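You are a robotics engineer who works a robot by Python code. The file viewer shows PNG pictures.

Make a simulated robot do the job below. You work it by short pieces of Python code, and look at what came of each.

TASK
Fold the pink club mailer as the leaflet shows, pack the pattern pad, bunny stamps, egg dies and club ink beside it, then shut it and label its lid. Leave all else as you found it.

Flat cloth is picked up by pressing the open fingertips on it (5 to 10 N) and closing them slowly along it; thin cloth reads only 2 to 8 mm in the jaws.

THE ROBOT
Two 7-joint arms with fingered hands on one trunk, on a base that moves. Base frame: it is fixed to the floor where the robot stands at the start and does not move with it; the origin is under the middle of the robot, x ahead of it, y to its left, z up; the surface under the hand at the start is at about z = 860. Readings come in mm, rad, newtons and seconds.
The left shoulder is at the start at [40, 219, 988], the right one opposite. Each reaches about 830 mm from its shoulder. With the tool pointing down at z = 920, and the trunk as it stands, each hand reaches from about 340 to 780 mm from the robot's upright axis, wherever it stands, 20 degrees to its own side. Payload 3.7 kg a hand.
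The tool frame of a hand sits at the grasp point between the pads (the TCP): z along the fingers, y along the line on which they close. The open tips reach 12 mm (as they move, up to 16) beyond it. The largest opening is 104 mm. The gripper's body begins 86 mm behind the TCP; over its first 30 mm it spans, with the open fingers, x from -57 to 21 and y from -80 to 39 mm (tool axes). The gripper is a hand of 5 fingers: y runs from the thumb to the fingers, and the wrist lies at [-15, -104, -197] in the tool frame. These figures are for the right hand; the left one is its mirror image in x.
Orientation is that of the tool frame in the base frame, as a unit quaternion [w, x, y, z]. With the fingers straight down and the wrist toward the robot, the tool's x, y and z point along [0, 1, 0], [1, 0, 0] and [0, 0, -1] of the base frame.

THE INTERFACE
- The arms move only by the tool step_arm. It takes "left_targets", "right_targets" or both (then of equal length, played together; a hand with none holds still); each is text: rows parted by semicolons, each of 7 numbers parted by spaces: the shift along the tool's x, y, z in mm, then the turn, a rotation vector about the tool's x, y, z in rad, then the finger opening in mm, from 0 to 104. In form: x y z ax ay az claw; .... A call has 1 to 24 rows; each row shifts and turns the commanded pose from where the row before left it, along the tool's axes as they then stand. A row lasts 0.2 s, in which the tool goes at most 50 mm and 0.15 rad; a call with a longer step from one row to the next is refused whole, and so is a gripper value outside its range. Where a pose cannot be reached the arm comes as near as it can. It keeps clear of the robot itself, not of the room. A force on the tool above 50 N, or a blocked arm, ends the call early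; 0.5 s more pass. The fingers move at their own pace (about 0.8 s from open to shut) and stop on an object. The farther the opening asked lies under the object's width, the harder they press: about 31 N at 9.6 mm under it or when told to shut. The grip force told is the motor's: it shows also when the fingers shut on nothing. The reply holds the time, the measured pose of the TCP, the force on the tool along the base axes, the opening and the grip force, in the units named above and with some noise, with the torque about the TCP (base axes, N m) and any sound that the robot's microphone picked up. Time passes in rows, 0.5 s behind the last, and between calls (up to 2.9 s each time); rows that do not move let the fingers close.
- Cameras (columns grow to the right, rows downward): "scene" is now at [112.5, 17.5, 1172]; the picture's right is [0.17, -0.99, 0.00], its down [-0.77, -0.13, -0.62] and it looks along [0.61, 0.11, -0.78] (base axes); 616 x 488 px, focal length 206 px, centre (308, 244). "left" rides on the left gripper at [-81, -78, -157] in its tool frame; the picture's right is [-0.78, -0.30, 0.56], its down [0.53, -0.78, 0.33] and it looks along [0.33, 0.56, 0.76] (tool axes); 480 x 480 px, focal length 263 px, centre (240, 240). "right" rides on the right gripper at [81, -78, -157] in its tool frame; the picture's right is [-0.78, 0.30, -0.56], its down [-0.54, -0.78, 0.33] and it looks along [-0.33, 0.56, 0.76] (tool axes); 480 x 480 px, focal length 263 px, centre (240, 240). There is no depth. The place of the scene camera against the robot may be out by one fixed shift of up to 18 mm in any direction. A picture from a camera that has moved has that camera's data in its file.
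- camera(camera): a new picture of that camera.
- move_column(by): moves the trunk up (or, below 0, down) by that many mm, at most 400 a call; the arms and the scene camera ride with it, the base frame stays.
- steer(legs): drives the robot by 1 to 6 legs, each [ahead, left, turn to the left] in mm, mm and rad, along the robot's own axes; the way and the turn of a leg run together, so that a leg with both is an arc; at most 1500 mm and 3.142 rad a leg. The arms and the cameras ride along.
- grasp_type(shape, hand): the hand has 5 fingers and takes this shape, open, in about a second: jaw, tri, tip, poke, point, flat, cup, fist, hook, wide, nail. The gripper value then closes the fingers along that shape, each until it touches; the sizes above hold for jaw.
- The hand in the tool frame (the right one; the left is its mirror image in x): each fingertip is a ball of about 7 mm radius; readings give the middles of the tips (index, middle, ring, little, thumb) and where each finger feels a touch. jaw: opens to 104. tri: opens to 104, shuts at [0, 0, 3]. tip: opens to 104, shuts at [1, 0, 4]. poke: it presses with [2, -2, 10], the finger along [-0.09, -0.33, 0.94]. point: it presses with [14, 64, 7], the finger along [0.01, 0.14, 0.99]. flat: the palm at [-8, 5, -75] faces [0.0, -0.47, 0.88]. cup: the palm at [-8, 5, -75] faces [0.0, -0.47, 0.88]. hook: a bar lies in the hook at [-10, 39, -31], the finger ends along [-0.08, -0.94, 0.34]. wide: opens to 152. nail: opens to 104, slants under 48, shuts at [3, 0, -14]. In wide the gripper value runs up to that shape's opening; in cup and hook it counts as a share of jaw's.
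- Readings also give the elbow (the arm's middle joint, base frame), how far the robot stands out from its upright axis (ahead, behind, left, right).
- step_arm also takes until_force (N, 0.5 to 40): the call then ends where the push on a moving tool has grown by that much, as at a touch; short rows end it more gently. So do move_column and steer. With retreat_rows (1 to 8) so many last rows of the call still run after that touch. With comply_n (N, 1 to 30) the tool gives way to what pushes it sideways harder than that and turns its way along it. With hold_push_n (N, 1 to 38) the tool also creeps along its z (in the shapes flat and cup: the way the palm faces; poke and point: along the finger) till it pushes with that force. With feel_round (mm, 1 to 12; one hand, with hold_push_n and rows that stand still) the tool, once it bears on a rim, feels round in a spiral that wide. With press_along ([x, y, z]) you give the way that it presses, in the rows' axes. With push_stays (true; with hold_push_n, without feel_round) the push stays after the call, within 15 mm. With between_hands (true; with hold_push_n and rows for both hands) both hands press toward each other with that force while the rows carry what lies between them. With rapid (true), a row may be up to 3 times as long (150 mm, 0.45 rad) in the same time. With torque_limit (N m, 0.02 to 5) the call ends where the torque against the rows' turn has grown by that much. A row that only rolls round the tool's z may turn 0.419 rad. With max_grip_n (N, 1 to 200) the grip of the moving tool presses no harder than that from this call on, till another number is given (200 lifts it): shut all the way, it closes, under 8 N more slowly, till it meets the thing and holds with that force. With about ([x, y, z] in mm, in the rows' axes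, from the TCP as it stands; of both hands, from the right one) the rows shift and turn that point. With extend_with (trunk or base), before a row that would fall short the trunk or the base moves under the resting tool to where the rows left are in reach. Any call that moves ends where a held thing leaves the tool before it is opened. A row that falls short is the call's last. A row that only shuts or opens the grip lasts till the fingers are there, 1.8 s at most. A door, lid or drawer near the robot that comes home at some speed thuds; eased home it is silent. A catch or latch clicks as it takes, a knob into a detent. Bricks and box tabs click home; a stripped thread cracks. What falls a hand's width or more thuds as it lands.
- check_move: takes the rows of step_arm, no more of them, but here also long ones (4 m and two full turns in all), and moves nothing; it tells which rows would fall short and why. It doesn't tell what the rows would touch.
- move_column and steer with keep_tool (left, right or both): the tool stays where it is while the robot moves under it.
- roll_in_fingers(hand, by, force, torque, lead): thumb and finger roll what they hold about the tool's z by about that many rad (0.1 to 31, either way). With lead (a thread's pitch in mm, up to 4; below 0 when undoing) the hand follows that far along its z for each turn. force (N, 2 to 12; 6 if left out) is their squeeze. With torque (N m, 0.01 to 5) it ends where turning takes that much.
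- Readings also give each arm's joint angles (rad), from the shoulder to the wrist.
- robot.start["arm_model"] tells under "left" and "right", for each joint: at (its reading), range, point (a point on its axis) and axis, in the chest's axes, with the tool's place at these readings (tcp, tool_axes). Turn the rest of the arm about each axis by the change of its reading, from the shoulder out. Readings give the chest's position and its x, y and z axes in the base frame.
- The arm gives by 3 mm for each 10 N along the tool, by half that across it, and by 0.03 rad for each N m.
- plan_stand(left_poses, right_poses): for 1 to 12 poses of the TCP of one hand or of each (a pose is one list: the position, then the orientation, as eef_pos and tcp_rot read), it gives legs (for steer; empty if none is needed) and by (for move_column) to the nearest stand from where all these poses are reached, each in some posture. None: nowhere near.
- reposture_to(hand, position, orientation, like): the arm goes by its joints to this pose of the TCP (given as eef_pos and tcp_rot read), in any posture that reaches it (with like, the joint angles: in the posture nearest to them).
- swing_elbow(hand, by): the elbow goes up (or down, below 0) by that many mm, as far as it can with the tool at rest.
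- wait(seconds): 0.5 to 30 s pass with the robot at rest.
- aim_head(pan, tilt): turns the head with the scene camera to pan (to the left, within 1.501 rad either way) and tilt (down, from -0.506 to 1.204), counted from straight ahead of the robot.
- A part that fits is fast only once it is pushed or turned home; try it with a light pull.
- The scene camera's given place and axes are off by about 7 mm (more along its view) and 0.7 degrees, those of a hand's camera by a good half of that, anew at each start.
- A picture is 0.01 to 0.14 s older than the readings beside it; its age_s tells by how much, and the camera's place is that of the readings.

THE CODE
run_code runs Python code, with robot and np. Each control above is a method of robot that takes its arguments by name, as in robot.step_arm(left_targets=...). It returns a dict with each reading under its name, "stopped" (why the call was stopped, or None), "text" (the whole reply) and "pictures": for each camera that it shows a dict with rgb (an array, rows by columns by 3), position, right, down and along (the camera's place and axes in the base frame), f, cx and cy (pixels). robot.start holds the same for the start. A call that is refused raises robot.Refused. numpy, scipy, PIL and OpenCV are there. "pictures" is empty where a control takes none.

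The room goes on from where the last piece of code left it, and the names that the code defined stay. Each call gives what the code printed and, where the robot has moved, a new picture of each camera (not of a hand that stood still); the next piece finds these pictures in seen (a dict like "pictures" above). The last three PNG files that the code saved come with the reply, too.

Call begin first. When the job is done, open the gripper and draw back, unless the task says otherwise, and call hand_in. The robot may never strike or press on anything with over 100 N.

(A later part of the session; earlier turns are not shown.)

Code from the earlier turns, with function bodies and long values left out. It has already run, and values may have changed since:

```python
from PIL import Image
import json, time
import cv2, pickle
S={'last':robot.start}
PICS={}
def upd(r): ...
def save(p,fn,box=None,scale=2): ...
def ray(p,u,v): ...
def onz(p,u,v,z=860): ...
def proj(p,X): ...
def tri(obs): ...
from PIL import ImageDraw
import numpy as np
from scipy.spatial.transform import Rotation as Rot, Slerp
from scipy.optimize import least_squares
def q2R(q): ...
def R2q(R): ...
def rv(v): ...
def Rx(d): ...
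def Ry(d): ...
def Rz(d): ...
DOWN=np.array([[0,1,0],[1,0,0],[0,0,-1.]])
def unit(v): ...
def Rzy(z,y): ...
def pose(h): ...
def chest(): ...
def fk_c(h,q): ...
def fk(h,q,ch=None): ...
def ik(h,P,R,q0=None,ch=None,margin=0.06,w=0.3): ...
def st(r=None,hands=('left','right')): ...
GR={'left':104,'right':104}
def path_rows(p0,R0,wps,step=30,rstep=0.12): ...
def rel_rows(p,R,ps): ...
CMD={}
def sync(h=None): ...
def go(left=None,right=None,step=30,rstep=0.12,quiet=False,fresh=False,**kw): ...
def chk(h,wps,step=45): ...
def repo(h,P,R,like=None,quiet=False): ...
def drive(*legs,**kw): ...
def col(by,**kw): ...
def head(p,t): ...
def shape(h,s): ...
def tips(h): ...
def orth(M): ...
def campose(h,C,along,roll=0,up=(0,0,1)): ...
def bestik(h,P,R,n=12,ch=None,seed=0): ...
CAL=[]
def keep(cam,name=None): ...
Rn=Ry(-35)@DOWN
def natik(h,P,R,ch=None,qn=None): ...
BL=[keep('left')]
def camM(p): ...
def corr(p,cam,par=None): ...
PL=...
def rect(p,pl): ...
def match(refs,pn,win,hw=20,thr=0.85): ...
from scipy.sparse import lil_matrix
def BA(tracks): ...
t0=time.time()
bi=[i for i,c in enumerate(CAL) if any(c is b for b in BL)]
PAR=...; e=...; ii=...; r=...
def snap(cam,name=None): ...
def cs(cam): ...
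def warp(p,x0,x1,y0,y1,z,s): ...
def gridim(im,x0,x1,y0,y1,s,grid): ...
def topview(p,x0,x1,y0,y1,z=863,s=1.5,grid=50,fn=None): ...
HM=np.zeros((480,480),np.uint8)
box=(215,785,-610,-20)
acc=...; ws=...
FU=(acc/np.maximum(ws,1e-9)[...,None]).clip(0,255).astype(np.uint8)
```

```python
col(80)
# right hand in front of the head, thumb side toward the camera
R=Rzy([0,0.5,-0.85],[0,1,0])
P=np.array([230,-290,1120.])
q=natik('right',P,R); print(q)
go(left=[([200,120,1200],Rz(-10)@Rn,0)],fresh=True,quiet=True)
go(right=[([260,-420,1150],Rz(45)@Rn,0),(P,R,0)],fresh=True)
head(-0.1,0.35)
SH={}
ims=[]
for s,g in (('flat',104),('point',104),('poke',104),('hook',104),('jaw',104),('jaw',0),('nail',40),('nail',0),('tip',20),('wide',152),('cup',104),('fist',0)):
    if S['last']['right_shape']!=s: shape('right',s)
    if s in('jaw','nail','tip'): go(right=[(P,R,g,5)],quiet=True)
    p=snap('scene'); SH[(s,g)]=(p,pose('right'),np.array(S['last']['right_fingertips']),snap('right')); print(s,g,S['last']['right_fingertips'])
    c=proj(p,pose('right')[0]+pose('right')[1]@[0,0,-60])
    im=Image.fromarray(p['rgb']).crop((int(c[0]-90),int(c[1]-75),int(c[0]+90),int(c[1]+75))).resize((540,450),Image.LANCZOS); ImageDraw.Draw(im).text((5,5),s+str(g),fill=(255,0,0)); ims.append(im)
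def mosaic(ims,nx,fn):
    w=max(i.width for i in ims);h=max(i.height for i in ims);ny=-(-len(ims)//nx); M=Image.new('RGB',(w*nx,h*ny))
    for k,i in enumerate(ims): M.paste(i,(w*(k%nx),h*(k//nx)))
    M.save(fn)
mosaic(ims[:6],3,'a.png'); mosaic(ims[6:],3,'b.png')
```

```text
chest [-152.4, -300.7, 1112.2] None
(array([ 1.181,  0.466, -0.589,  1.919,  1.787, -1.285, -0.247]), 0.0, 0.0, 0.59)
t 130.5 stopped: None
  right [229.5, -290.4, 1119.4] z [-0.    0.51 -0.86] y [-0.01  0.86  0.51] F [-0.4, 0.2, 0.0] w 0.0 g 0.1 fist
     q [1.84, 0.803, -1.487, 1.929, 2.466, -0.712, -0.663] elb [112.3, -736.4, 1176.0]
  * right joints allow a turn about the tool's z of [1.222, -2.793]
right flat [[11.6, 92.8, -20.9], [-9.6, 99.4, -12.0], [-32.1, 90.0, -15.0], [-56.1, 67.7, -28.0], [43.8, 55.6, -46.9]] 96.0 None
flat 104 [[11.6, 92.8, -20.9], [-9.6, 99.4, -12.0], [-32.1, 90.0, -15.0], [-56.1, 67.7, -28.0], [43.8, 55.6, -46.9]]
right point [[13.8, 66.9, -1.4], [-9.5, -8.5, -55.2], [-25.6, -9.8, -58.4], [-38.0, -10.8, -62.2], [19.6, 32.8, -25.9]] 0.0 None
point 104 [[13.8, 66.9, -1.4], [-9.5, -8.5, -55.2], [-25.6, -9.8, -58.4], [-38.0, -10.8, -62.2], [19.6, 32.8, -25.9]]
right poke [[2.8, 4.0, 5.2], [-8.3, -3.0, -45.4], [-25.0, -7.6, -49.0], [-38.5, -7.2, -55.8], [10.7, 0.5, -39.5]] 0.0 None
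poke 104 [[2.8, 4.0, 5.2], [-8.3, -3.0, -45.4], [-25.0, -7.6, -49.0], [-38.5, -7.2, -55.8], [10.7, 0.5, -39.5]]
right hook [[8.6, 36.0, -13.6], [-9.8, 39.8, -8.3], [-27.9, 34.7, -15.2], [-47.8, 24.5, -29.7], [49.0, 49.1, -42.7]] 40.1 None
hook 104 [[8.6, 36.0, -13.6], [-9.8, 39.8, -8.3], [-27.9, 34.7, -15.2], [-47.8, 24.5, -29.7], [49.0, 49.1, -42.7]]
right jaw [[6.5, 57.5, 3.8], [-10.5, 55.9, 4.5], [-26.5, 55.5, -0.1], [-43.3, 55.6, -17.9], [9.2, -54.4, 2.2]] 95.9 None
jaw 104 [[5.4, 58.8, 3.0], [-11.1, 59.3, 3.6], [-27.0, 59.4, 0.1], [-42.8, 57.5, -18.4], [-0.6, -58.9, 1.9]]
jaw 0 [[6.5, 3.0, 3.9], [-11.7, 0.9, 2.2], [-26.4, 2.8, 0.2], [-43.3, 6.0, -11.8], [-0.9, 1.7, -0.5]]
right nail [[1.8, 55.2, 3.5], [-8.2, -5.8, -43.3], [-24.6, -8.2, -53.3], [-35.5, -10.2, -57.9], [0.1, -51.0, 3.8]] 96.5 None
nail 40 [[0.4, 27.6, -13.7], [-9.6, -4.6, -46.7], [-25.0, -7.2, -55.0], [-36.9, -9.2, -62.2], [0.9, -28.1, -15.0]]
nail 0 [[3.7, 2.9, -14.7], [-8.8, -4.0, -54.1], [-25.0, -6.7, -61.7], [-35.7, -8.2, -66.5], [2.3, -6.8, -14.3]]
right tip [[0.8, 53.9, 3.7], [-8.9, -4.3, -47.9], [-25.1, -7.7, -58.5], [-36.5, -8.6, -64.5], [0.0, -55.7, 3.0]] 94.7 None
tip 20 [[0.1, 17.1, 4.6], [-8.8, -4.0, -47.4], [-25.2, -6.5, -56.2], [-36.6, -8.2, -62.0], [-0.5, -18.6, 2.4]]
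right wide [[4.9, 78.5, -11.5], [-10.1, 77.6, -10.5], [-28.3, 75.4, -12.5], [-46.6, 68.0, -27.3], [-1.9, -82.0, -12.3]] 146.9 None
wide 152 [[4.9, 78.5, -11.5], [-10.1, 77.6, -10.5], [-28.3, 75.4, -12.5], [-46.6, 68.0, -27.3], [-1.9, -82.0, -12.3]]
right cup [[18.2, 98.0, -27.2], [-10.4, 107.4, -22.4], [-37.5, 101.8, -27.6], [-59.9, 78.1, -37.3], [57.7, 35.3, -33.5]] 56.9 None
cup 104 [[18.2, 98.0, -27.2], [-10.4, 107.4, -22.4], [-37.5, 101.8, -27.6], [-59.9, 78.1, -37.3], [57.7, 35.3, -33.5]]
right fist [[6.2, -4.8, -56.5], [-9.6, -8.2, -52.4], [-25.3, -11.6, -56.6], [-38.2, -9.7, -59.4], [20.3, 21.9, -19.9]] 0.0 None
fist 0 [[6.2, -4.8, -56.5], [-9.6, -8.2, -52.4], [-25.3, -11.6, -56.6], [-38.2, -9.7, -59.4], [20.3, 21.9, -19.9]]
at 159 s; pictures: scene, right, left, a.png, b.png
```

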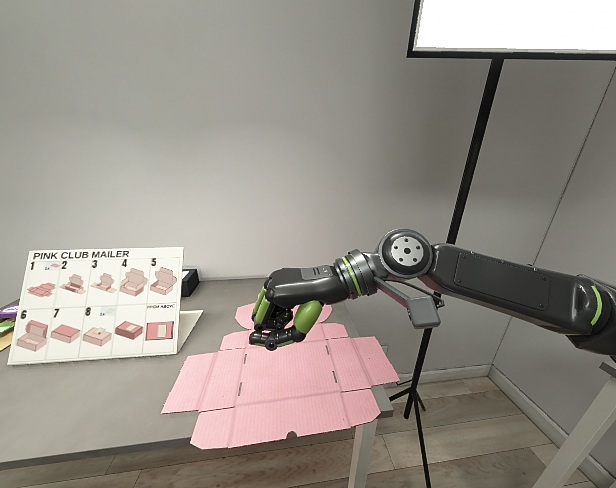

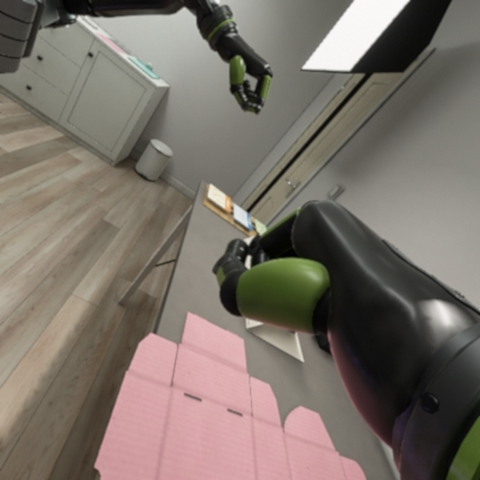

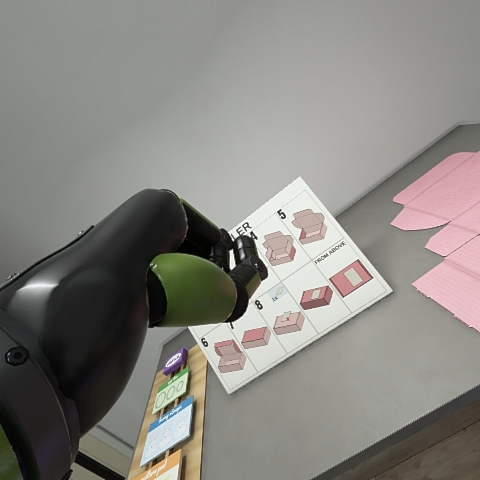

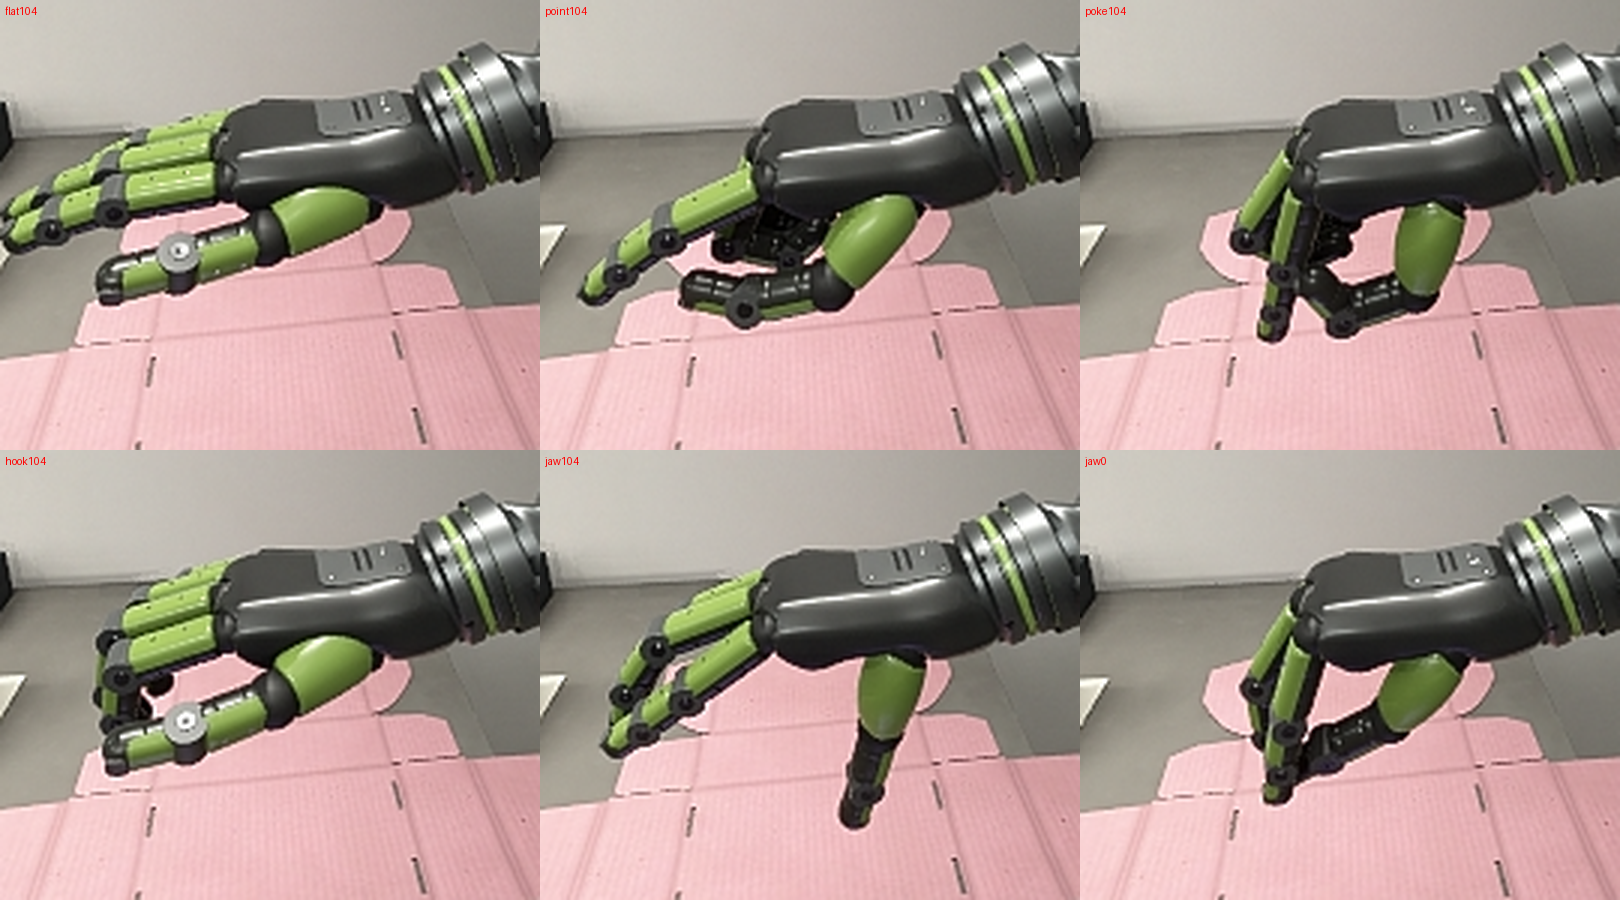

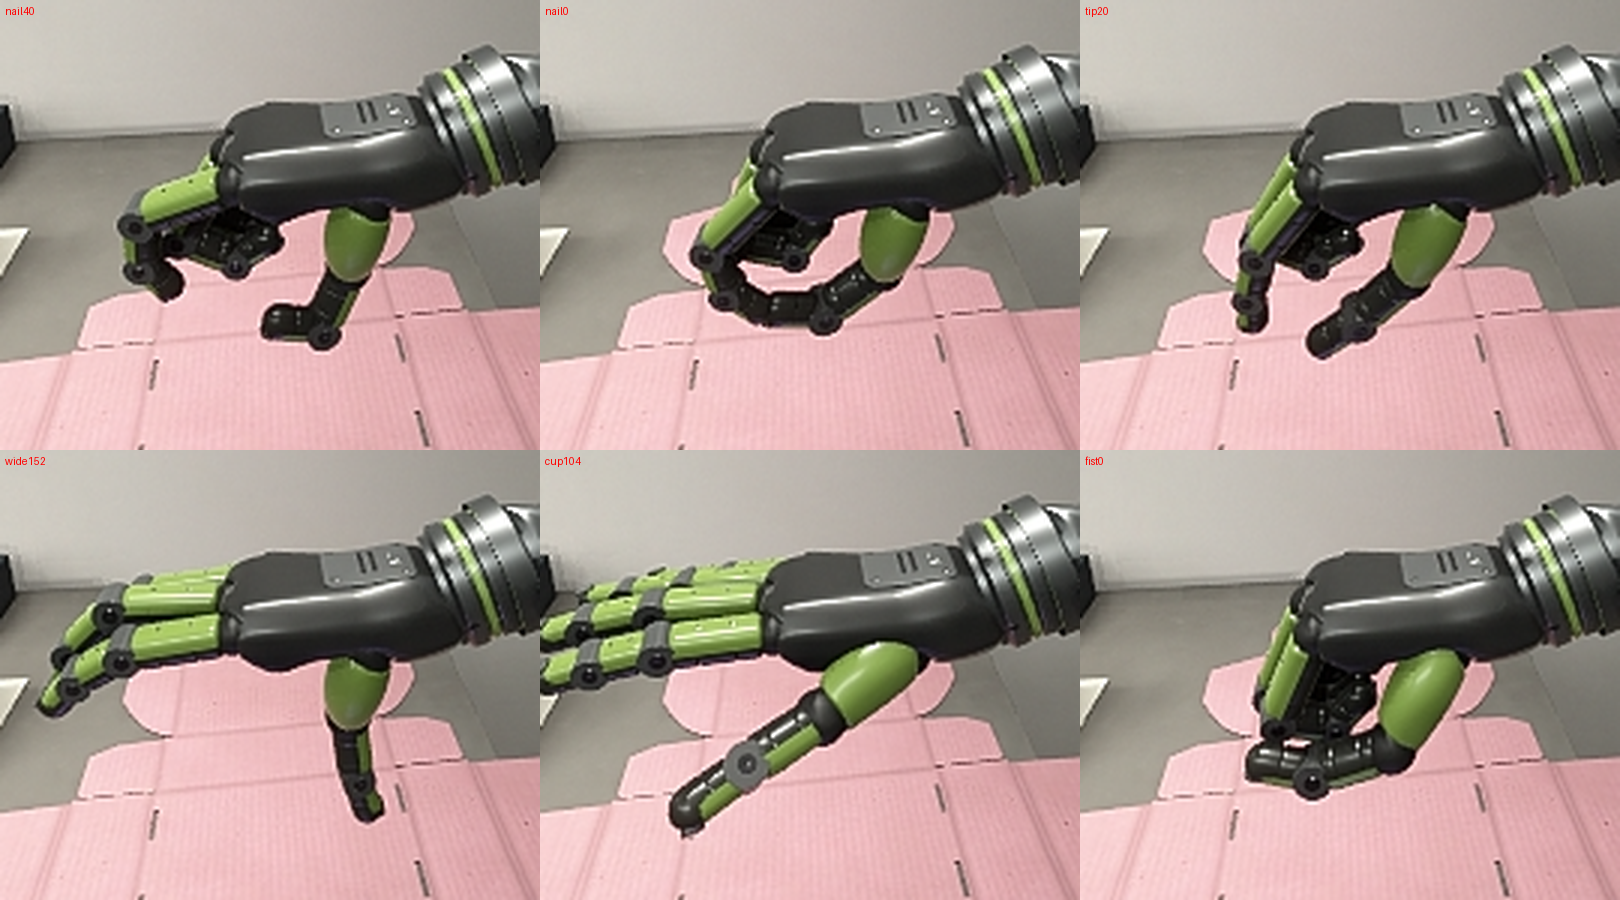

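```python
def planeview(p,o,eu,ev,u0,u1,v0,v1,s=3,grid=20,label=''):
    W=int((u1-u0)*s);H=int((v1-v0)*s)
    U,V=np.meshgrid(u0+(np.arange(W)+.5)/s,v0+(np.arange(H)+.5)/s)
    P=np.array(o)+U[...,None]*eu+V[...,None]*ev
    uv=proj(p,P).astype(np.float32); uv[(P-p['position'])@p['along']<5]=-99
    im=Image.fromarray(cv2.remap(np.ascontiguousarray(p['rgb']),uv[...,0]-.5,uv[...,1]-.5,cv2.INTER_CUBIC)); d=ImageDraw.Draw(im,'RGBA')
    if grid:
        for u in range(int(np.ceil(u0/grid))*grid,int(u1)+1,grid): d.line([((u-u0)*s,0),((u-u0)*s,H)],fill=(0,100,255,70)); d.text(((u-u0)*s+2,2),str(u),fill=(0,0,200,255))
        for v in range(int(np.ceil(v0/grid))*grid,int(v1)+1,grid): d.line([(0,(v-v0)*s),(W,(v-v0)*s)],fill=(0,100,255,70)); d.text((2,(v-v0)*s-11),str(v),fill=(0,0,200,255))
    d.text((30,20),label,fill=(255,0,0,255))
    return im
ims=[]
for k in [('point',104),('poke',104),('jaw',104),('jaw',0),('nail',40),('flat',104)]:
    p,(P,R),T,_=SH[k]; im=planeview(p,P+R[:,0]*6,R[:,1],R[:,2],-90,110,-150,25,2.7,label=str(k)); d=ImageDraw.Draw(im)
    for t in T: 
        u,v=(t[1]+90)*2.7,(t[2]+150)*2.7; d.ellipse([u-3,v-3,u+3,v+3],outline=(255,0,0))
    ims.append(im)
print(R.T@(p['position']-P))
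mosaic(ims,3,'a.png')
```

```text
[ 231.491   88.027 -215.549]
at 159 s; pictures: a.png
```

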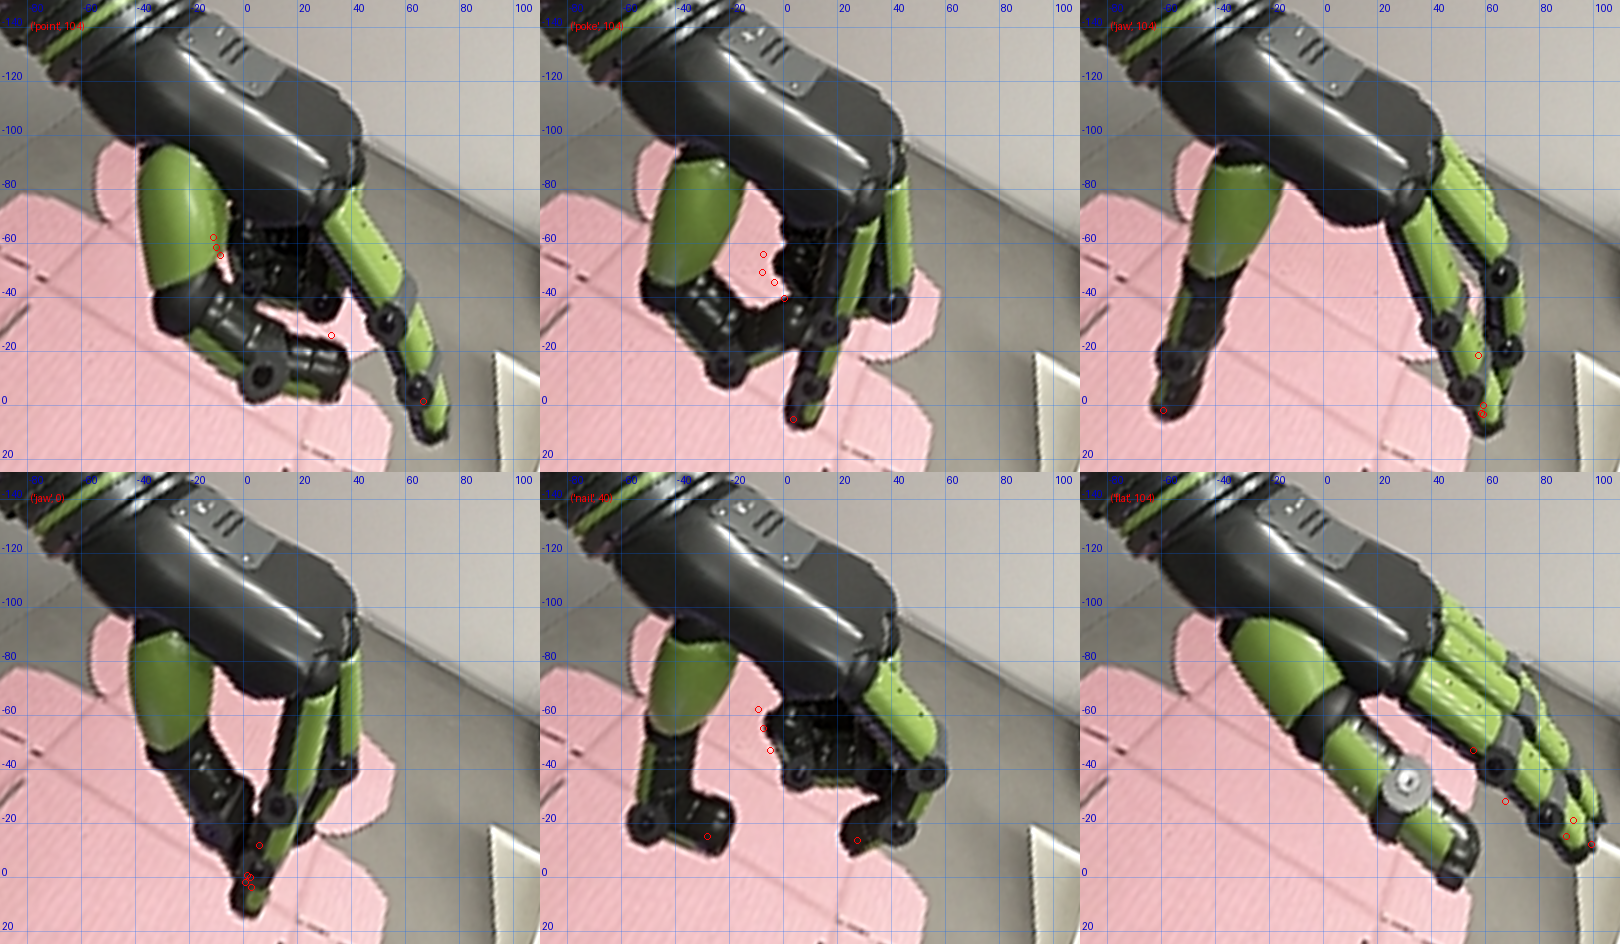

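```python
def px2b(u,v):
    w=np.array([785-v/2.5-396.1,-20-u/2.5+318.8,0]); return np.round((Rz(-1.96)@w)[:2],1)
for n,uv in dict(fwL=(465,1357),fwR=(1055,1336),eFL1=(345,1348),eFL2=(282,1320),eFL3=(278,1197),eFL0=(458,1185),sL0=(458,1179),sL1=(268,1186),sL2=(255,793),sL3=(444,788),spL=(240,805),iL1=(62,817),iL2=(75,1175),eBL0=(440,611),eBL1=(320,625),eBL2=(257,659),eBL3=(263,778),lidL=(446,228),lidR=(995,210),flL0=(446,245),flL1=(290,307),flL2=(295,445),flL3=(350,530),flL4=(410,584),flL5=(458,600),tk0=(459,226),tk1=(456,100),tk2=(500,59),tk3=(935,43),eBR0=(1029,591),eBR1=(1150,597),eBR2=(1213,626),sR=(1224,760),sR2=(1238,1153),iR=(1421,771),spR=(1240,770),crR=(1043,960),crB=(740,779),crF=(750,1170),crL=(730,594),crT=(720,218),eR=(1052,1250),eL=(463,1270)).items(): print(n,px2b(*uv),end='; ')
lib4='''
BOX={'x':396.1,'y':-318.8,'yaw':1.96,'z':861.4}
ANG={k:0. for k in 'F B eFL eFR eBL eBR SL SR PL PR IL IR LID fL fR T'.split()}
HB=78.7; HS=119.3; HE=117.2; BW=74.0; LD=150.5; LW=110.
def panels_flat():
    P={}
    P['base']=(None,None,None,[(-HB,-HS),(-HB,HS),(HB,HS),(HB,-HS)])
    P['F']=('base',(-HB,0),(0,1,0),[(-HB,-HE),(-HB,HE),(-150.5,HE),(-150.5,-HE)])
    P['B']=('base',(HB,0),(0,-1,0),[(HB,-HE),(HB,HE),(HB+BW,HE),(HB+BW,-HE)])
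    x0=HB+BW; x1=x0+LD
    P['LID']=('B',(x0,0),(0,-1,0),[(x0,-LW),(x0,LW),(x1,LW),(x1,-LW)])
    P['T']=('LID',(x1,0),(0,-1,0),[(x1,-105),(x1,105),(x1+50,105),(x1+62,99),(x1+67,87),(x1+67,-87),(x1+62,-99),(x1+50,-105)])
    for n,s in(('L',1),('R',-1)):
        P['eF'+n]=('F',(0,s*HE),(s,0,0),[(-80.5,s*HE),(-80.5,s*186),(-84,s*190),(-134,s*190),(-146,s*165),(-149,s*HE)])
        P['eB'+n]=('B',(0,s*HE),(s,0,0),[(80.5,s*HE),(80.5,s*186),(84,s*190),(133,s*190),(146,s*165),(149,s*HE)])
        P['S'+n]=('base',(0,s*HS),(s,0,0),[(-HB,s*HS),(-HB,s*194),(HB,s*194),(HB,s*HS)])
        P['P'+n]=('S'+n,(0,s*194),(s,0,0),[(-74.5,s*194),(-74.5,s*200),(74.5,s*200),(74.5,s*194)])
        P['I'+n]=('P'+n,(0,s*200),(s,0,0),[(-74.5,s*200),(-71.5,s*271.5),(71.5,s*271.5),(74.5,s*200)])
        P['f'+n]=('LID',(0,s*LW),(s,0,0),[(x0+1,s*LW),(x0+7.5,s*129),(x0+30,s*152),(x0+65,s*173),(x0+120,s*173),(x1-7,s*LW)])
    return P
PF=panels_flat()
def boxT(box=None):
    b=box or BOX; return Rz(b['yaw']),np.array([b['x'],b['y'],b['z']])
def b2w(p,box=None):
    R,t=boxT(box); return np.array(p,float)@R.T+t
def w2b(p,box=None):
    R,t=boxT(box); return (np.array(p,float)-t)@R
def panelT(ang=None,box=None):
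    a=dict(ANG); a.update(ang or {}); T={}
    for n,(par,pt,ax,poly) in PF.items():
        if par is None: T[n]=boxT(box); continue
        R,t=T[par]; Ri=rv(np.array(ax)*np.radians(a[n])); p=np.array([*pt,0.])
        T[n]=(R@Ri,R@(p-Ri@p)+t)
    return T
def ppt(n,x,y,z=0,ang=None,box=None):
    R,t=panelT(ang,box)[n]; return R@np.array([x,y,z],float)+t
def polys(ang=None,box=None,dz=0):
    T=panelT(ang,box); return {n:np.array([[*v,dz] for v in PF[n][3]],float)@T[n][0].T+T[n][1] for n in PF}
def overlay(p,fn=None,ang=None,box=None,crop=None,scale=2.5,pts=None,only=None,hands=None):
    im=Image.fromarray(p['rgb']); PP=polys(ang,box)
    if crop is None:
        uv=proj(p,np.vstack(list(PP.values()))); crop=(int(max(0,uv[:,0].min()-20)),int(max(0,uv[:,1].min()-20)),int(min(im.width,uv[:,0].max()+20)),int(min(im.height,uv[:,1].max()+20)))
    im=im.crop(crop); im=im.resize((int(im.width*scale),int(im.height*scale)),Image.LANCZOS); d=ImageDraw.Draw(im,'RGBA')
    for n,V in PP.items():
        if only is not None and n not in only: continue
        if ((V-p['position'])@p['along']).min()<10: continue
        uv=(proj(p,V)-crop[:2])*scale; d.line([tuple(x) for x in uv]+[tuple(uv[0])],fill=(0,60,255,150),width=1)
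    for X in (pts if pts is not None else []):
        u,v=(proj(p,X)-crop[:2])*scale; d.ellipse([u-3,v-3,u+3,v+3],outline=(255,255,0,255))
    if fn: im.save(fn)
    return im
# hand model (right hand, tool frame): spheres
MCP=[(8,28,-78),(-10,30,-80),(-27,27,-82),(-44,22,-86)]
def chain(pts,r0,r1=None):
    pts=np.array(pts,float); out=[]; r1=r1 or r0; n=len(pts)-1
    for i in range(n):
        k=max(1,int(np.linalg.norm(pts[i+1]-pts[i])/6))
        for j in range(k): out.append([*(pts[i]+(pts[i+1]-pts[i])*j/k),r0+(r1-r0)*(i+j/k)/n])
    out.append([*pts[-1],r1]); return out
def finger(m,tip,L=(49,26,12)):
    m=np.array(m,float);tip=np.array(tip,float); d=tip-m; D=np.linalg.norm(d[1:]); 
    best=None
    for b in np.linspace(0,1.9,96):
        v=np.array([[L[0],0],[L[1]*np.cos(b),L[1]*np.sin(b)],[L[2]*np.cos(1.7*b),L[2]*np.sin(1.7*b)]]).cumsum(0)
        e=abs(np.linalg.norm(v[2])-D)
        if best is None or e<best[0]: best=(e,v)
    v=best[1]; a=np.arctan2(d[2],d[1])-np.arctan2(v[2,1],v[2,0]); c,s=np.cos(a),np.sin(a); v=v@np.array([[c,s],[-s,c]])
    return [m,m+[d[0]*.55,*v[0]],m+[d[0]*.85,*v[1]],tip]
TH={'point':[(15,-23,-42),(18,8,-19)],'poke':[(6,-43,-42),(9,-20,-17)],'fist':[(15,-25,-42),(18,0,-17)],'flat':[(25,0,-68),(36,33,-52)],'hook':[(27,0,-68),(40,28,-50)],'cup':[(30,-12,-60),(47,18,-42)]}
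def hand_spheres(h,sh=None,ft=None,parts=False):
    sh=sh or S['last'][h+'_shape']; ft=np.array(S['last'][h+'_fingertips'] if ft is None else ft,float).copy()
    if h=='left': ft[:,0]*=-1
    G={}
    for i,n in enumerate(('index','middle','ring','little')): G[n]=chain(finger(MCP[i],ft[i],(49,26,12) if i in(0,2) else (50,29,12) if i==1 else (44,24,12)),9,7)
    t=ft[4]
    if sh in TH: m,ip=TH[sh]
    elif sh=='nail' and t[2]<-5: m,ip=(2,-43+(t[1]+28)*0.3,-50),(1,t[1]-22,-20)
    else:
        f=(t[1]+59)/60; m=(2,-40+14*f,-46); ip=(1,-54+42*f,-17)
    G['thumb']=chain([(3,-25,-88),m],14,12)+chain([m,ip,t],11,8)
    G['palm']=sum([chain([np.array(m_)+[0,-8,-4],np.array([-15+(m_[0]+18)*0.6,-42,-115])],13,18) for m_ in MCP],[])
    G['wrist']=chain([(-15,-55,-132),(-15,-104,-197)],33,40)
    G['cam']=chain([(20,-85,-170),(85,-84,-165)],10,24)
    G={k:np.array(v) for k,v in G.items()}
    if h=='left':
        for v in G.values(): v[:,0]*=-1
    return G
def pdist(X,V):
    """distance of points to planar convex polygon"""
    n=unit(np.cross(V[1]-V[0],V[2]-V[1])); h=(X-V[0])@n; ins=np.ones(len(X),bool); dm=np.full(len(X),1e9)
    for a,b in zip(V,np.roll(V,-1,0)):
        e=b-a; ins&=(np.cross(e,X-a)@n>=0); t=np.clip((X-a)@e/(e@e),0,1); dm=np.minimum(dm,np.linalg.norm(X-a-t[:,None]*e,axis=1))
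    return np.where(ins,np.abs(h),dm)
LEAF=np.array([[462,-8,860],[468,405,860],[626,402,1135],[619,-11,1135.]])
TABLE=np.array([[275,-540,858.5],[255,755,858.5],[875,765,858.5],[895,-532,858.5]])
def clear(G,P,R,ang=None,box=None,lim=12,skip=(),extra=None):
    PP=polys(ang,box); PP['leaf']=LEAF; PP['table']=TABLE; PP.update(extra or {}); out={}
    for k,v in G.items():
        X=P+v[:,:3]@R.T
        for n,V in PP.items():
            if n in skip: continue
            d=(pdist(X,V)-v[:,3]-1.5).min()
            if d<lim: out[k+'-'+n]=round(float(d),1)
    return out
def hh(GL,PL_,RL,GRr,PR_,RR):
    a=np.vstack(list(GL.values())); b=np.vstack(list(GRr.values()))
    A=PL_+a[:,:3]@RL.T; B=PR_+b[:,:3]@RR.T
    return round(float((np.linalg.norm(A[:,None]-B[None],axis=2)-a[:,3,None]-b[None,:,3]).min()),1)
FT={'flat':[[11.6,92.8,-20.9],[-9.6,99.4,-12.0],[-32.1,90.0,-15.0],[-56.1,67.7,-28.0],[43.8,55.6,-46.9]],
'point':[[13.8,66.9,-1.4],[-9.5,-8.5,-55.2],[-25.6,-9.8,-58.4],[-38.0,-10.8,-62.2],[19.6,32.8,-25.9]],
'poke':[[2.8,4.0,5.2],[-8.3,-3.0,-45.4],[-25.0,-7.6,-49.0],[-38.5,-7.2,-55.8],[10.7,0.5,-39.5]]}
def ftips(h,sh):
    f=np.array(FT[sh],float)
    if h=='left': f[:,0]*=-1
    return f
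def hmodel(h,sh): return hand_spheres(h,sh,ftips(h,sh))
def HR(yaw,pitch,roll=0):
    """pitch 0: z down, wrist toward robot; pitch>0 tips forward; yaw left; roll about forward axis"""
    return Rz(yaw)@Rx(roll)@Ry(-pitch)@DOWN
'''
open('lib4.py','w').write(lib4); exec(lib4)
overlay(corr(CAL[33],'left'),'a.png',scale=2.5)
ims=[]
for k in [('point',104),('poke',104),('jaw',104),('jaw',0),('nail',40),('flat',104)]:
    p,(P,R),T,_=SH[k]; G=hand_spheres('right',k[0],T)
    c=proj(p,P+R@[0,0,-60]); cr=(int(c[0]-90),int(c[1]-75),int(c[0]+90),int(c[1]+75))
    im=Image.fromarray(p['rgb']).crop(cr).resize((540,450),Image.LANCZOS); d=ImageDraw.Draw(im,'RGBA')
    for v in G.values():
        for s_ in v:
            X=P+R@s_[:3]; u,w=(proj(p,X)-cr[:2])*3; r_=3*p['f']*s_[3]/((X-p['position'])@p['along']); d.ellipse([u-r_,w-r_,u+r_,w+r_],outline=(255,0,0,70))
    ims.append(im)
mosaic(ims,3,'b.png')
```

```text
fwL [-150.  118.]; fwR [-149.6 -118.2]; eFL1 [-144.7  165.8]; eFL2 [-132.7  190.6]; eFL3 [-83.4 190.6]; eFL0 [-81.1 118.4]; sL0 [-78.7 118.4]; sL1 [-78.9 194.4]; sL2 [ 78.4 194.2]; sL3 [ 77.8 118.6]; spL [ 73.8 200.4]; iL1 [ 71.4 271.7]; iL2 [-71.9 271.4]; eBL0 [148.6 117.8]; eBL1 [144.7 165.9]; eBL2 [131.9 191.6]; eBL3 [ 84.3 190.8]; lidL [301.6 110.1]; lidR [ 301.3 -109.6]; flL0 [294.8 110.4]; flL1 [272.2 173.6]; flL2 [217.  173.5]; flL3 [182.2 152.7]; flL4 [159.8 129.4]; flL5 [152.8 110.4]; tk0 [302.3 104.9]; tk1 [352.7 104.4]; tk2 [368.5  86.2]; tk3 [368.9 -87.9]; eBR0 [ 148.6 -117.9]; eBR1 [ 144.5 -166.2]; eBR2 [ 132. -191.]; sR [  78.3 -193.6]; sR2 [ -79.  -193.8]; iR [  71.2 -272.2]; spR [  74.1 -199.9]; crR [   0.8 -118.5]; crB [77.4  0.2]; crF [-79.1   1.5]; crL [151.4   1.6]; crT [301.9   0.5]; eR [-115.2 -118.1]; eL [-115.1  117.6];
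at 159 s; pictures: a.png, b.png
```

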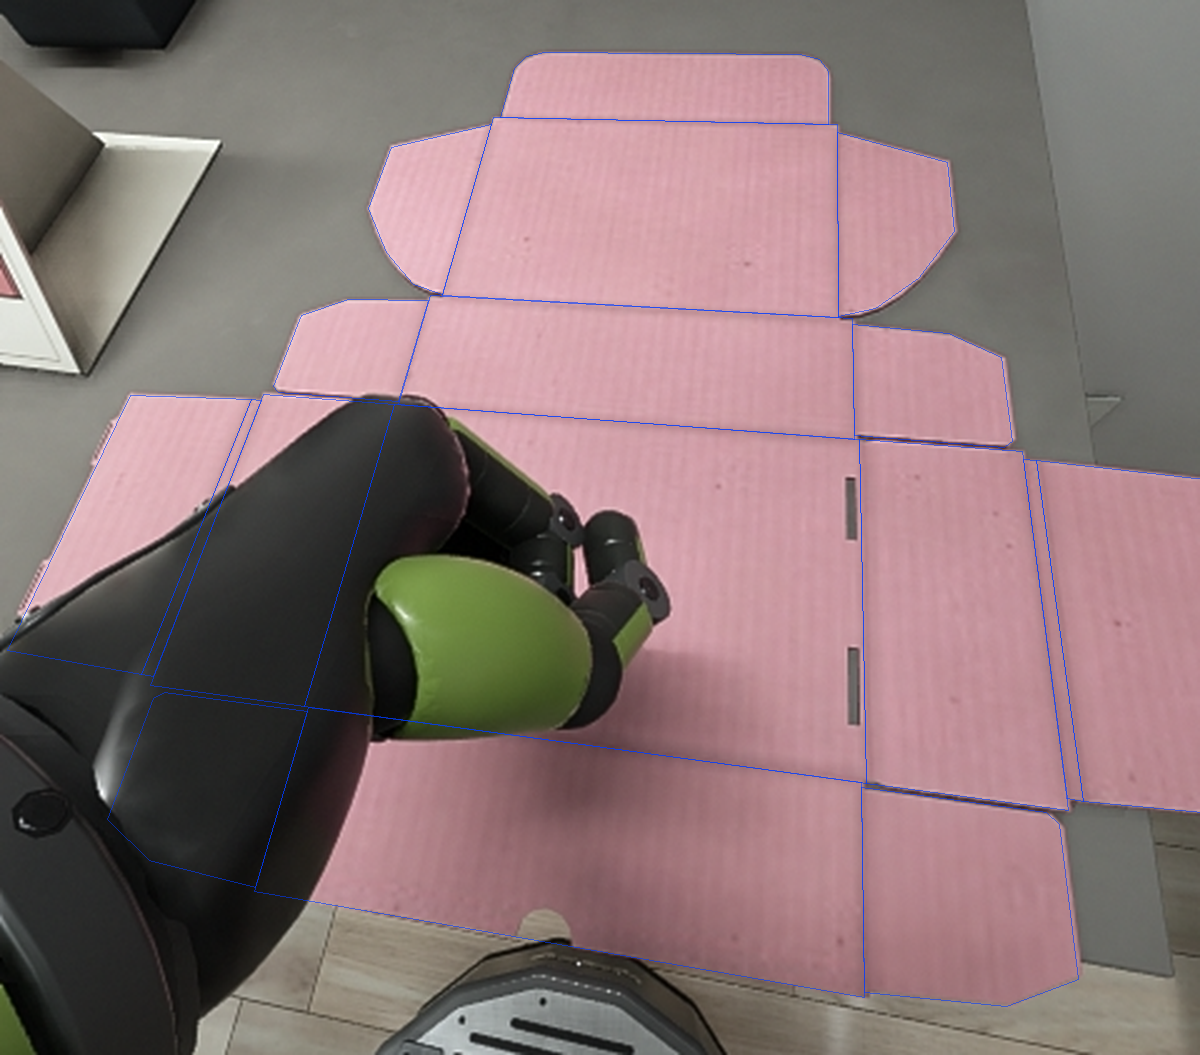

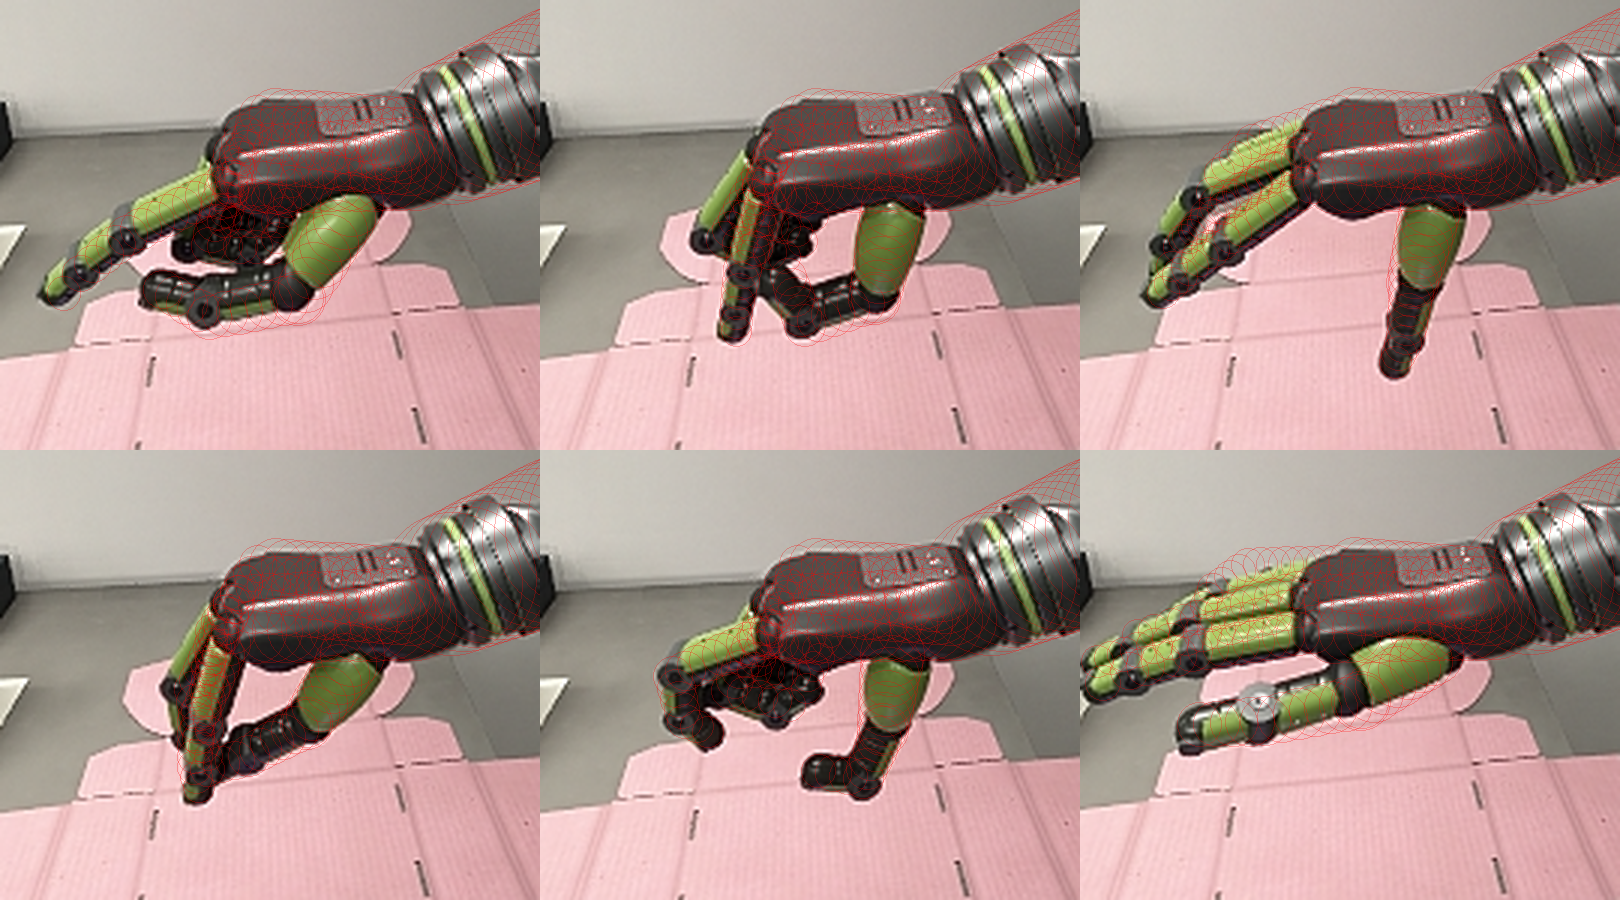

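```python
HB=78.5;BW=73.2;LD=150.2;HE=117.6;PF=panels_flat()
def at(h,X,R,sh='point',i=0):
    """TCP pose that puts fingertip i at X"""
    return np.array(X,float)-R@ftips(h,sh)[i],R
def chs(x,y,z): return (np.array([x,y,z],float),np.eye(3))
GLp=hmodel('left','point'); GRp=hmodel('right','point')
ch=chs(-230,-300,1090)
PL_,RL=at('left',b2w([15,40,8.5]),HR(-55,-5))
print(natik('left',PL_,RL,ch),clear(GLp,PL_,RL,{'F':120}))
def fw(th,r=60,by=-45,off=8.5): return ppt('F',-(HB+r),by,-off,{'F':th})
for th in(-10,0,20,45,70,90,120):
    P,R=at('right',fw(th),HR(25,62-max(0,th)*0.28))
    print(th,P,natik('right',P,R,ch),clear(GRp,P,R,{'F':max(th,0)}),hh(GLp,PL_,RL,GRp,P,R))
```

```text
(array([ 1.283,  0.363, -1.029,  1.11 ,  1.312, -1.295, -0.346]), 0.0, 0.0, 0.71) {'index-base': 0.0, 'index-table': 2.9, 'thumb-F': -2.6, 'thumb-eFL': -0.7}
-10 [ 240.094 -393.687  782.884] (array([-0.177,  0.331, -0.344,  1.901,  0.095,  0.113,  0.15 ]), 0.0, 0.0, 0.61) {'index-F': 5.2, 'index-table': 10.7} 161.5
0 [ 237.708 -393.769  793.174] (array([-0.184,  0.333, -0.336,  1.941,  0.075,  0.08 ,  0.172]), 0.0, 0.0, 0.57) {'index-F': -4.2, 'index-table': 5.8} 161.0
20 [ 233.267 -396.147  817.437] (array([-0.16 ,  0.397, -0.349,  2.093, -0.06 , -0.166,  0.368]), 0.0, 0.0, 0.42) {'index-F': -1.7, 'index-table': 11.3} 156.4
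45 [ 238.114 -398.572  846.11 ] (array([ 0.016,  0.589, -0.486,  2.216, -0.157, -0.481,  0.668]), 0.0, 0.0, 0.3) {'index-F': 0.0} 146.6
70 [ 252.607 -400.42   868.73 ] (array([ 0.324,  0.765, -0.695,  2.253, -0.042, -0.727,  0.843]), 0.0, 0.0, 0.26) {'index-F': 0.0} 133.5
90 [ 268.732 -401.541  880.204] (array([ 0.537,  0.804, -0.799,  2.224,  0.146, -0.845,  0.837]), 0.0, 0.0, 0.29) {'index-F': 0.0} 121.8
120 [ 294.911 -402.78   884.561] (array([ 0.764,  0.783, -0.889,  2.112,  0.404, -0.957,  0.757]), 0.0, 0.0, 0.4) {'index-F': -0.0} 100.9
at 159 s; pictures: none, as the robot has not moved
```

```python
go(right=[([200,-480,1120],HR(30,40),0)],fresh=True,quiet=True)
drive([-75,0,0.008]); col(-20); shape('right','point'); shape('left','point'); head(0,0.72)
PL_,RL=at('left',b2w([52,25,8.5]),HR(-58,-5))
print(natik('left',PL_,RL),clear(GLp,PL_,RL,{'F':125}))
go(left=[([300,-100,1100],HR(-40,10),0),(PL_+[0,0,60],RL,0)],fresh=True,quiet=True)
go(left=[(PL_+[0,0,12],RL,0)],fresh=True); print(tips('left')[0])
def touch(h,d,f,dist=25,stp=2,**kw):
    P,R=pose(h); d=unit(d); r=go(**{h:[(P+d*dist,R,GR[h],int(np.ceil(dist/stp)))]},fresh=True,until_force=f,quiet=True,**kw)
    print('touch',h,r['stopped'],'tip',np.round(tips(h)[0],1),'F',r[h+'_contact_force'],{k:v for k,v in r.items() if 'touch' in k or 'feel' in k or 'sound' in k}); return r
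r=touch('left',[0,0,-1],4,22,1.5); print(r['text'])
```

```text
! right off by [ 8.1 53.1  2.3] 0.291
base [-225.3, -304.0, 0.001] None
chest [-227.9, -299.7, 1091.2] None
right point [[14.5, 63.8, -0.6], [-10.3, -7.9, -52.2], [-24.6, -11.3, -57.2], [-37.0, -10.2, -61.9], [19.6, 32.5, -27.3]] 0.0 None
left point [[-14.1, 63.7, -1.1], [10.6, -7.0, -54.6], [25.0, -10.1, -57.2], [37.3, -9.8, -61.8], [-17.6, 34.3, -27.4]] 0.0 None
(array([ 1.346,  0.172, -0.952,  0.729,  1.294, -1.299, -0.6  ]), 0.0, 0.0, 0.57) {'index-base': 0.0, 'index-table': 2.9}
  ! left off by [0.1 1.1 2.8] 0.006
t 173.7 stopped: None
  left [423.2, -227.8, 885.3] z [-0.05  0.07 -1.  ] y [ 0.53 -0.85 -0.09] F [-0.1, -0.5, 0.0] w 0.0 g 0.1 point
     q [1.395, 0.218, -1.101, 0.778, 1.424, -1.257, -0.557] elb [123.2, -29.0, 1051.7]
  * left joints allow a turn about the tool's z of [0.175, -2.094]
[ 444.009 -288.251  879.54 ]
  ! left off by [ 0.9 -1.9 10.3] 0.01
touch left stopped in row 10 (left hand): the force on the tool changed by as much as was asked; the commanded pose now lies on the row's line, as far along as the tool got tip [ 446.4 -290.   869. ] F [0.0, -0.7, 0.8] {'left_touch': [[-13.5, 63.1, 5.9], None, None, None, None]}
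t: 176.3
left_eef_pos: [424.1, -229.7, 873.6]
left_tcp_rot: [-0.037, 0.961, 0.275, -0.011]
left_contact_force: [0.0, -0.7, 0.8]
left_moment: [-0.09, 0.0, -0.01]
left_gripper_width: 95.9
left_grasp_force: 0.0
left_shape: point
left_fingertips: [[-13.0, 63.1, -0.3], [9.9, -7.6, -56.5], [24.6, -10.1, -62.2], [36.5, -10.6, -67.2], [-17.1, 30.6, -26.8]]
left_touch: [[-13.5, 63.1, 5.9], -, -, -, -]
left_joint angles: [1.384, 0.227, -1.133, 0.78, 1.456, -1.222, -0.567]
left_elbow: [122.0, -25.4, 1047.5]
right_eef_pos: [136.5, -426.5, 1100.9]
right_tcp_rot: [0.123, 0.345, 0.883, 0.295]
right_contact_force: [0.5, 0.1, 0.8]
right_moment: [-0.02, -0.01, 0.02]
right_gripper_width: 0.0
right_grasp_force: 0.0
right_shape: point
right_fingertips: [[14.4, 63.0, 0.0], [-10.7, -7.8, -56.9], [-24.0, -9.5, -62.6], [-37.4, -9.8, -67.0], [17.7, 30.3, -27.3]]
right_joint angles: [2.388, 1.438, -1.932, 2.52, 1.433, -0.532, 0.564]
right_elbow: [-136.5, -831.0, 1138.3]
left joints allow a turn about the tool's z of: [0.175, -2.094]
trunk travel left (down, up): [-335.0, 137.0]
robot x, y, heading: [-225.2, -303.9, 0.001]
stands out: [719.0, 382.0, 348.0, 598.0]
chest position: [-224.4, -301.5, 1097.2]
chest axes: [[1.0, 0.0033, -0.0016], [-0.0033, 1.0, 0.0012], [0.0016, -0.0012, 1.0]]
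head pan, tilt: [0.0, 0.719]
stopped in row 10 (left hand): the force on the tool changed by as much as was asked; the commanded pose now lies on the row's line, as far along as the tool got
at 176 s; pictures: scene, right, left
```

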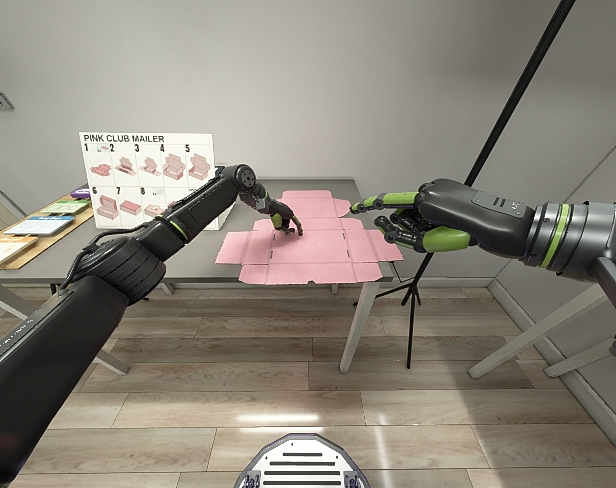

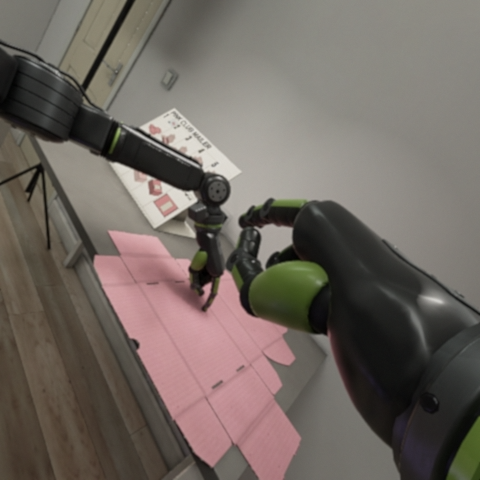

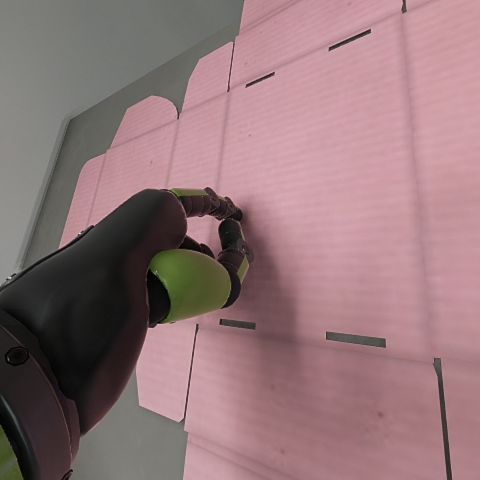

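```python
FT['point']=[[14.0,63.3,-0.3],[-10.3,-7.7,-56.5],[-24.3,-10,-62],[-37,-10.2,-67],[17.5,30.5,-27]]
GLp=hmodel('left','point'); GRp=hmodel('right','point')
def rel(h,d,n=None,g=None,dR=None,**kw):
    if h not in CMD: sync(h)
    P,R=CMD[h]; return go(**{h:[(P+np.array(d,float),R if dR is None else dR@R,GR[h] if g is None else g,n)]},**kw)
def feel(t=0.6):
    r=upd(robot.wait(seconds=t)); print('F L',r['left_mean force'],'R',r['right_mean force'],{k:v for k,v in r.items() if 'touch' in k or 'sound' in k}); return r
rel('left',[0,0,-2],2,quiet=True); feel()
P,R=at('right',fw(0,off=25)+[-15,0,0],HR(25,66))
q=natik('right',P,R); print(q)
W=[([210,-480,1000],HR(25,55),0),([190,-420,850],R,0),(P,R,0)]
print(chk('right',W))
```

```text
F L [-0.46, 0.24, 2.67] R [0.42, -0.35, 0.02] {'left_touch': [[-14.9, 67.4, 4.6], None, None, None, None]}
(array([-0.227,  0.326, -0.359,  1.851,  0.171,  0.278,  0.043]), 0.0, 0.0, 0.66)
right hand would fall short: row 1, 2, 3 (row 1: joint 4 at its end (1 is at the shoulder); short by 136.0 mm and 0.489 rad; another posture of the arm reaches the last pose; with extend_with the robot looks for a place from which the rows are in reach)
right fingertips at the last pose, as now bent (base frame): [[244.0, -366.0, 836.0], [181.0, -422.0, 795.0], [181.0, -438.0, 795.0], [183.0, -451.0, 796.0], [208.0, -379.0, 817.0]]
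at 177 s; pictures: scene
```

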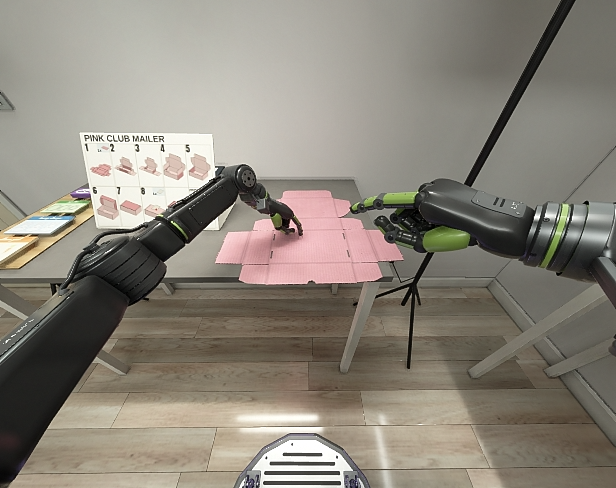

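```python
P1,R1=np.array([260,-500,1040.]),HR(20,35); q=natik('right',P1,R1); print(q)
cl=CMD['left']; repo('right',P1,R1,q[0]); CMD['left']=cl
W=[([200,-460,940],HR(25,50),0),([190,-420,830],R,0),(P,R,0)]
t=chk('right',W); print(t)
if t.startswith('every'):
    go(right=W,fresh=True); print(w2b(tips('right')[0]))
feel()
```

```text
(array([ 0.866,  1.144, -0.571,  2.342,  0.783, -1.025,  0.774]), 0.0, 0.0, 0.17)
t 181.3 stopped: None
  right [260.1, -501.0, 1040.3] z [ 0.54  0.19 -0.82] y [0.77 0.28 0.57] F [-1.5, 0.3, 0.6] w 0.0 g 0.0 point
     q [0.932, 1.199, -0.665, 2.351, 0.773, -0.977, 0.827] elb [-73.2, -810.5, 1039.9]
  * left_touch [[-13.9, 67.0, 5.1], None, None, None, None]
right hand would fall short: row 1 (row 1: joint 4 at its end (1 is at the shoulder); short by 33.0 mm and 0.07 rad; another posture of the arm reaches the last pose; with extend_with the robot looks for a place from which the rows are in reach)
right fingertips at the last pose, as now bent (base frame): [[244.0, -367.0, 836.0], [181.0, -423.0, 795.0], [181.0, -438.0, 795.0], [184.0, -451.0, 796.0], [208.0, -379.0, 817.0]]
F L [0.69, 0.88, 5.05] R [0.18, 0.49, -0.21] {'left_touch': [[-14.0, 67.2, 4.7], None, None, None, None]}
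at 182 s; pictures: scene, right, left
```

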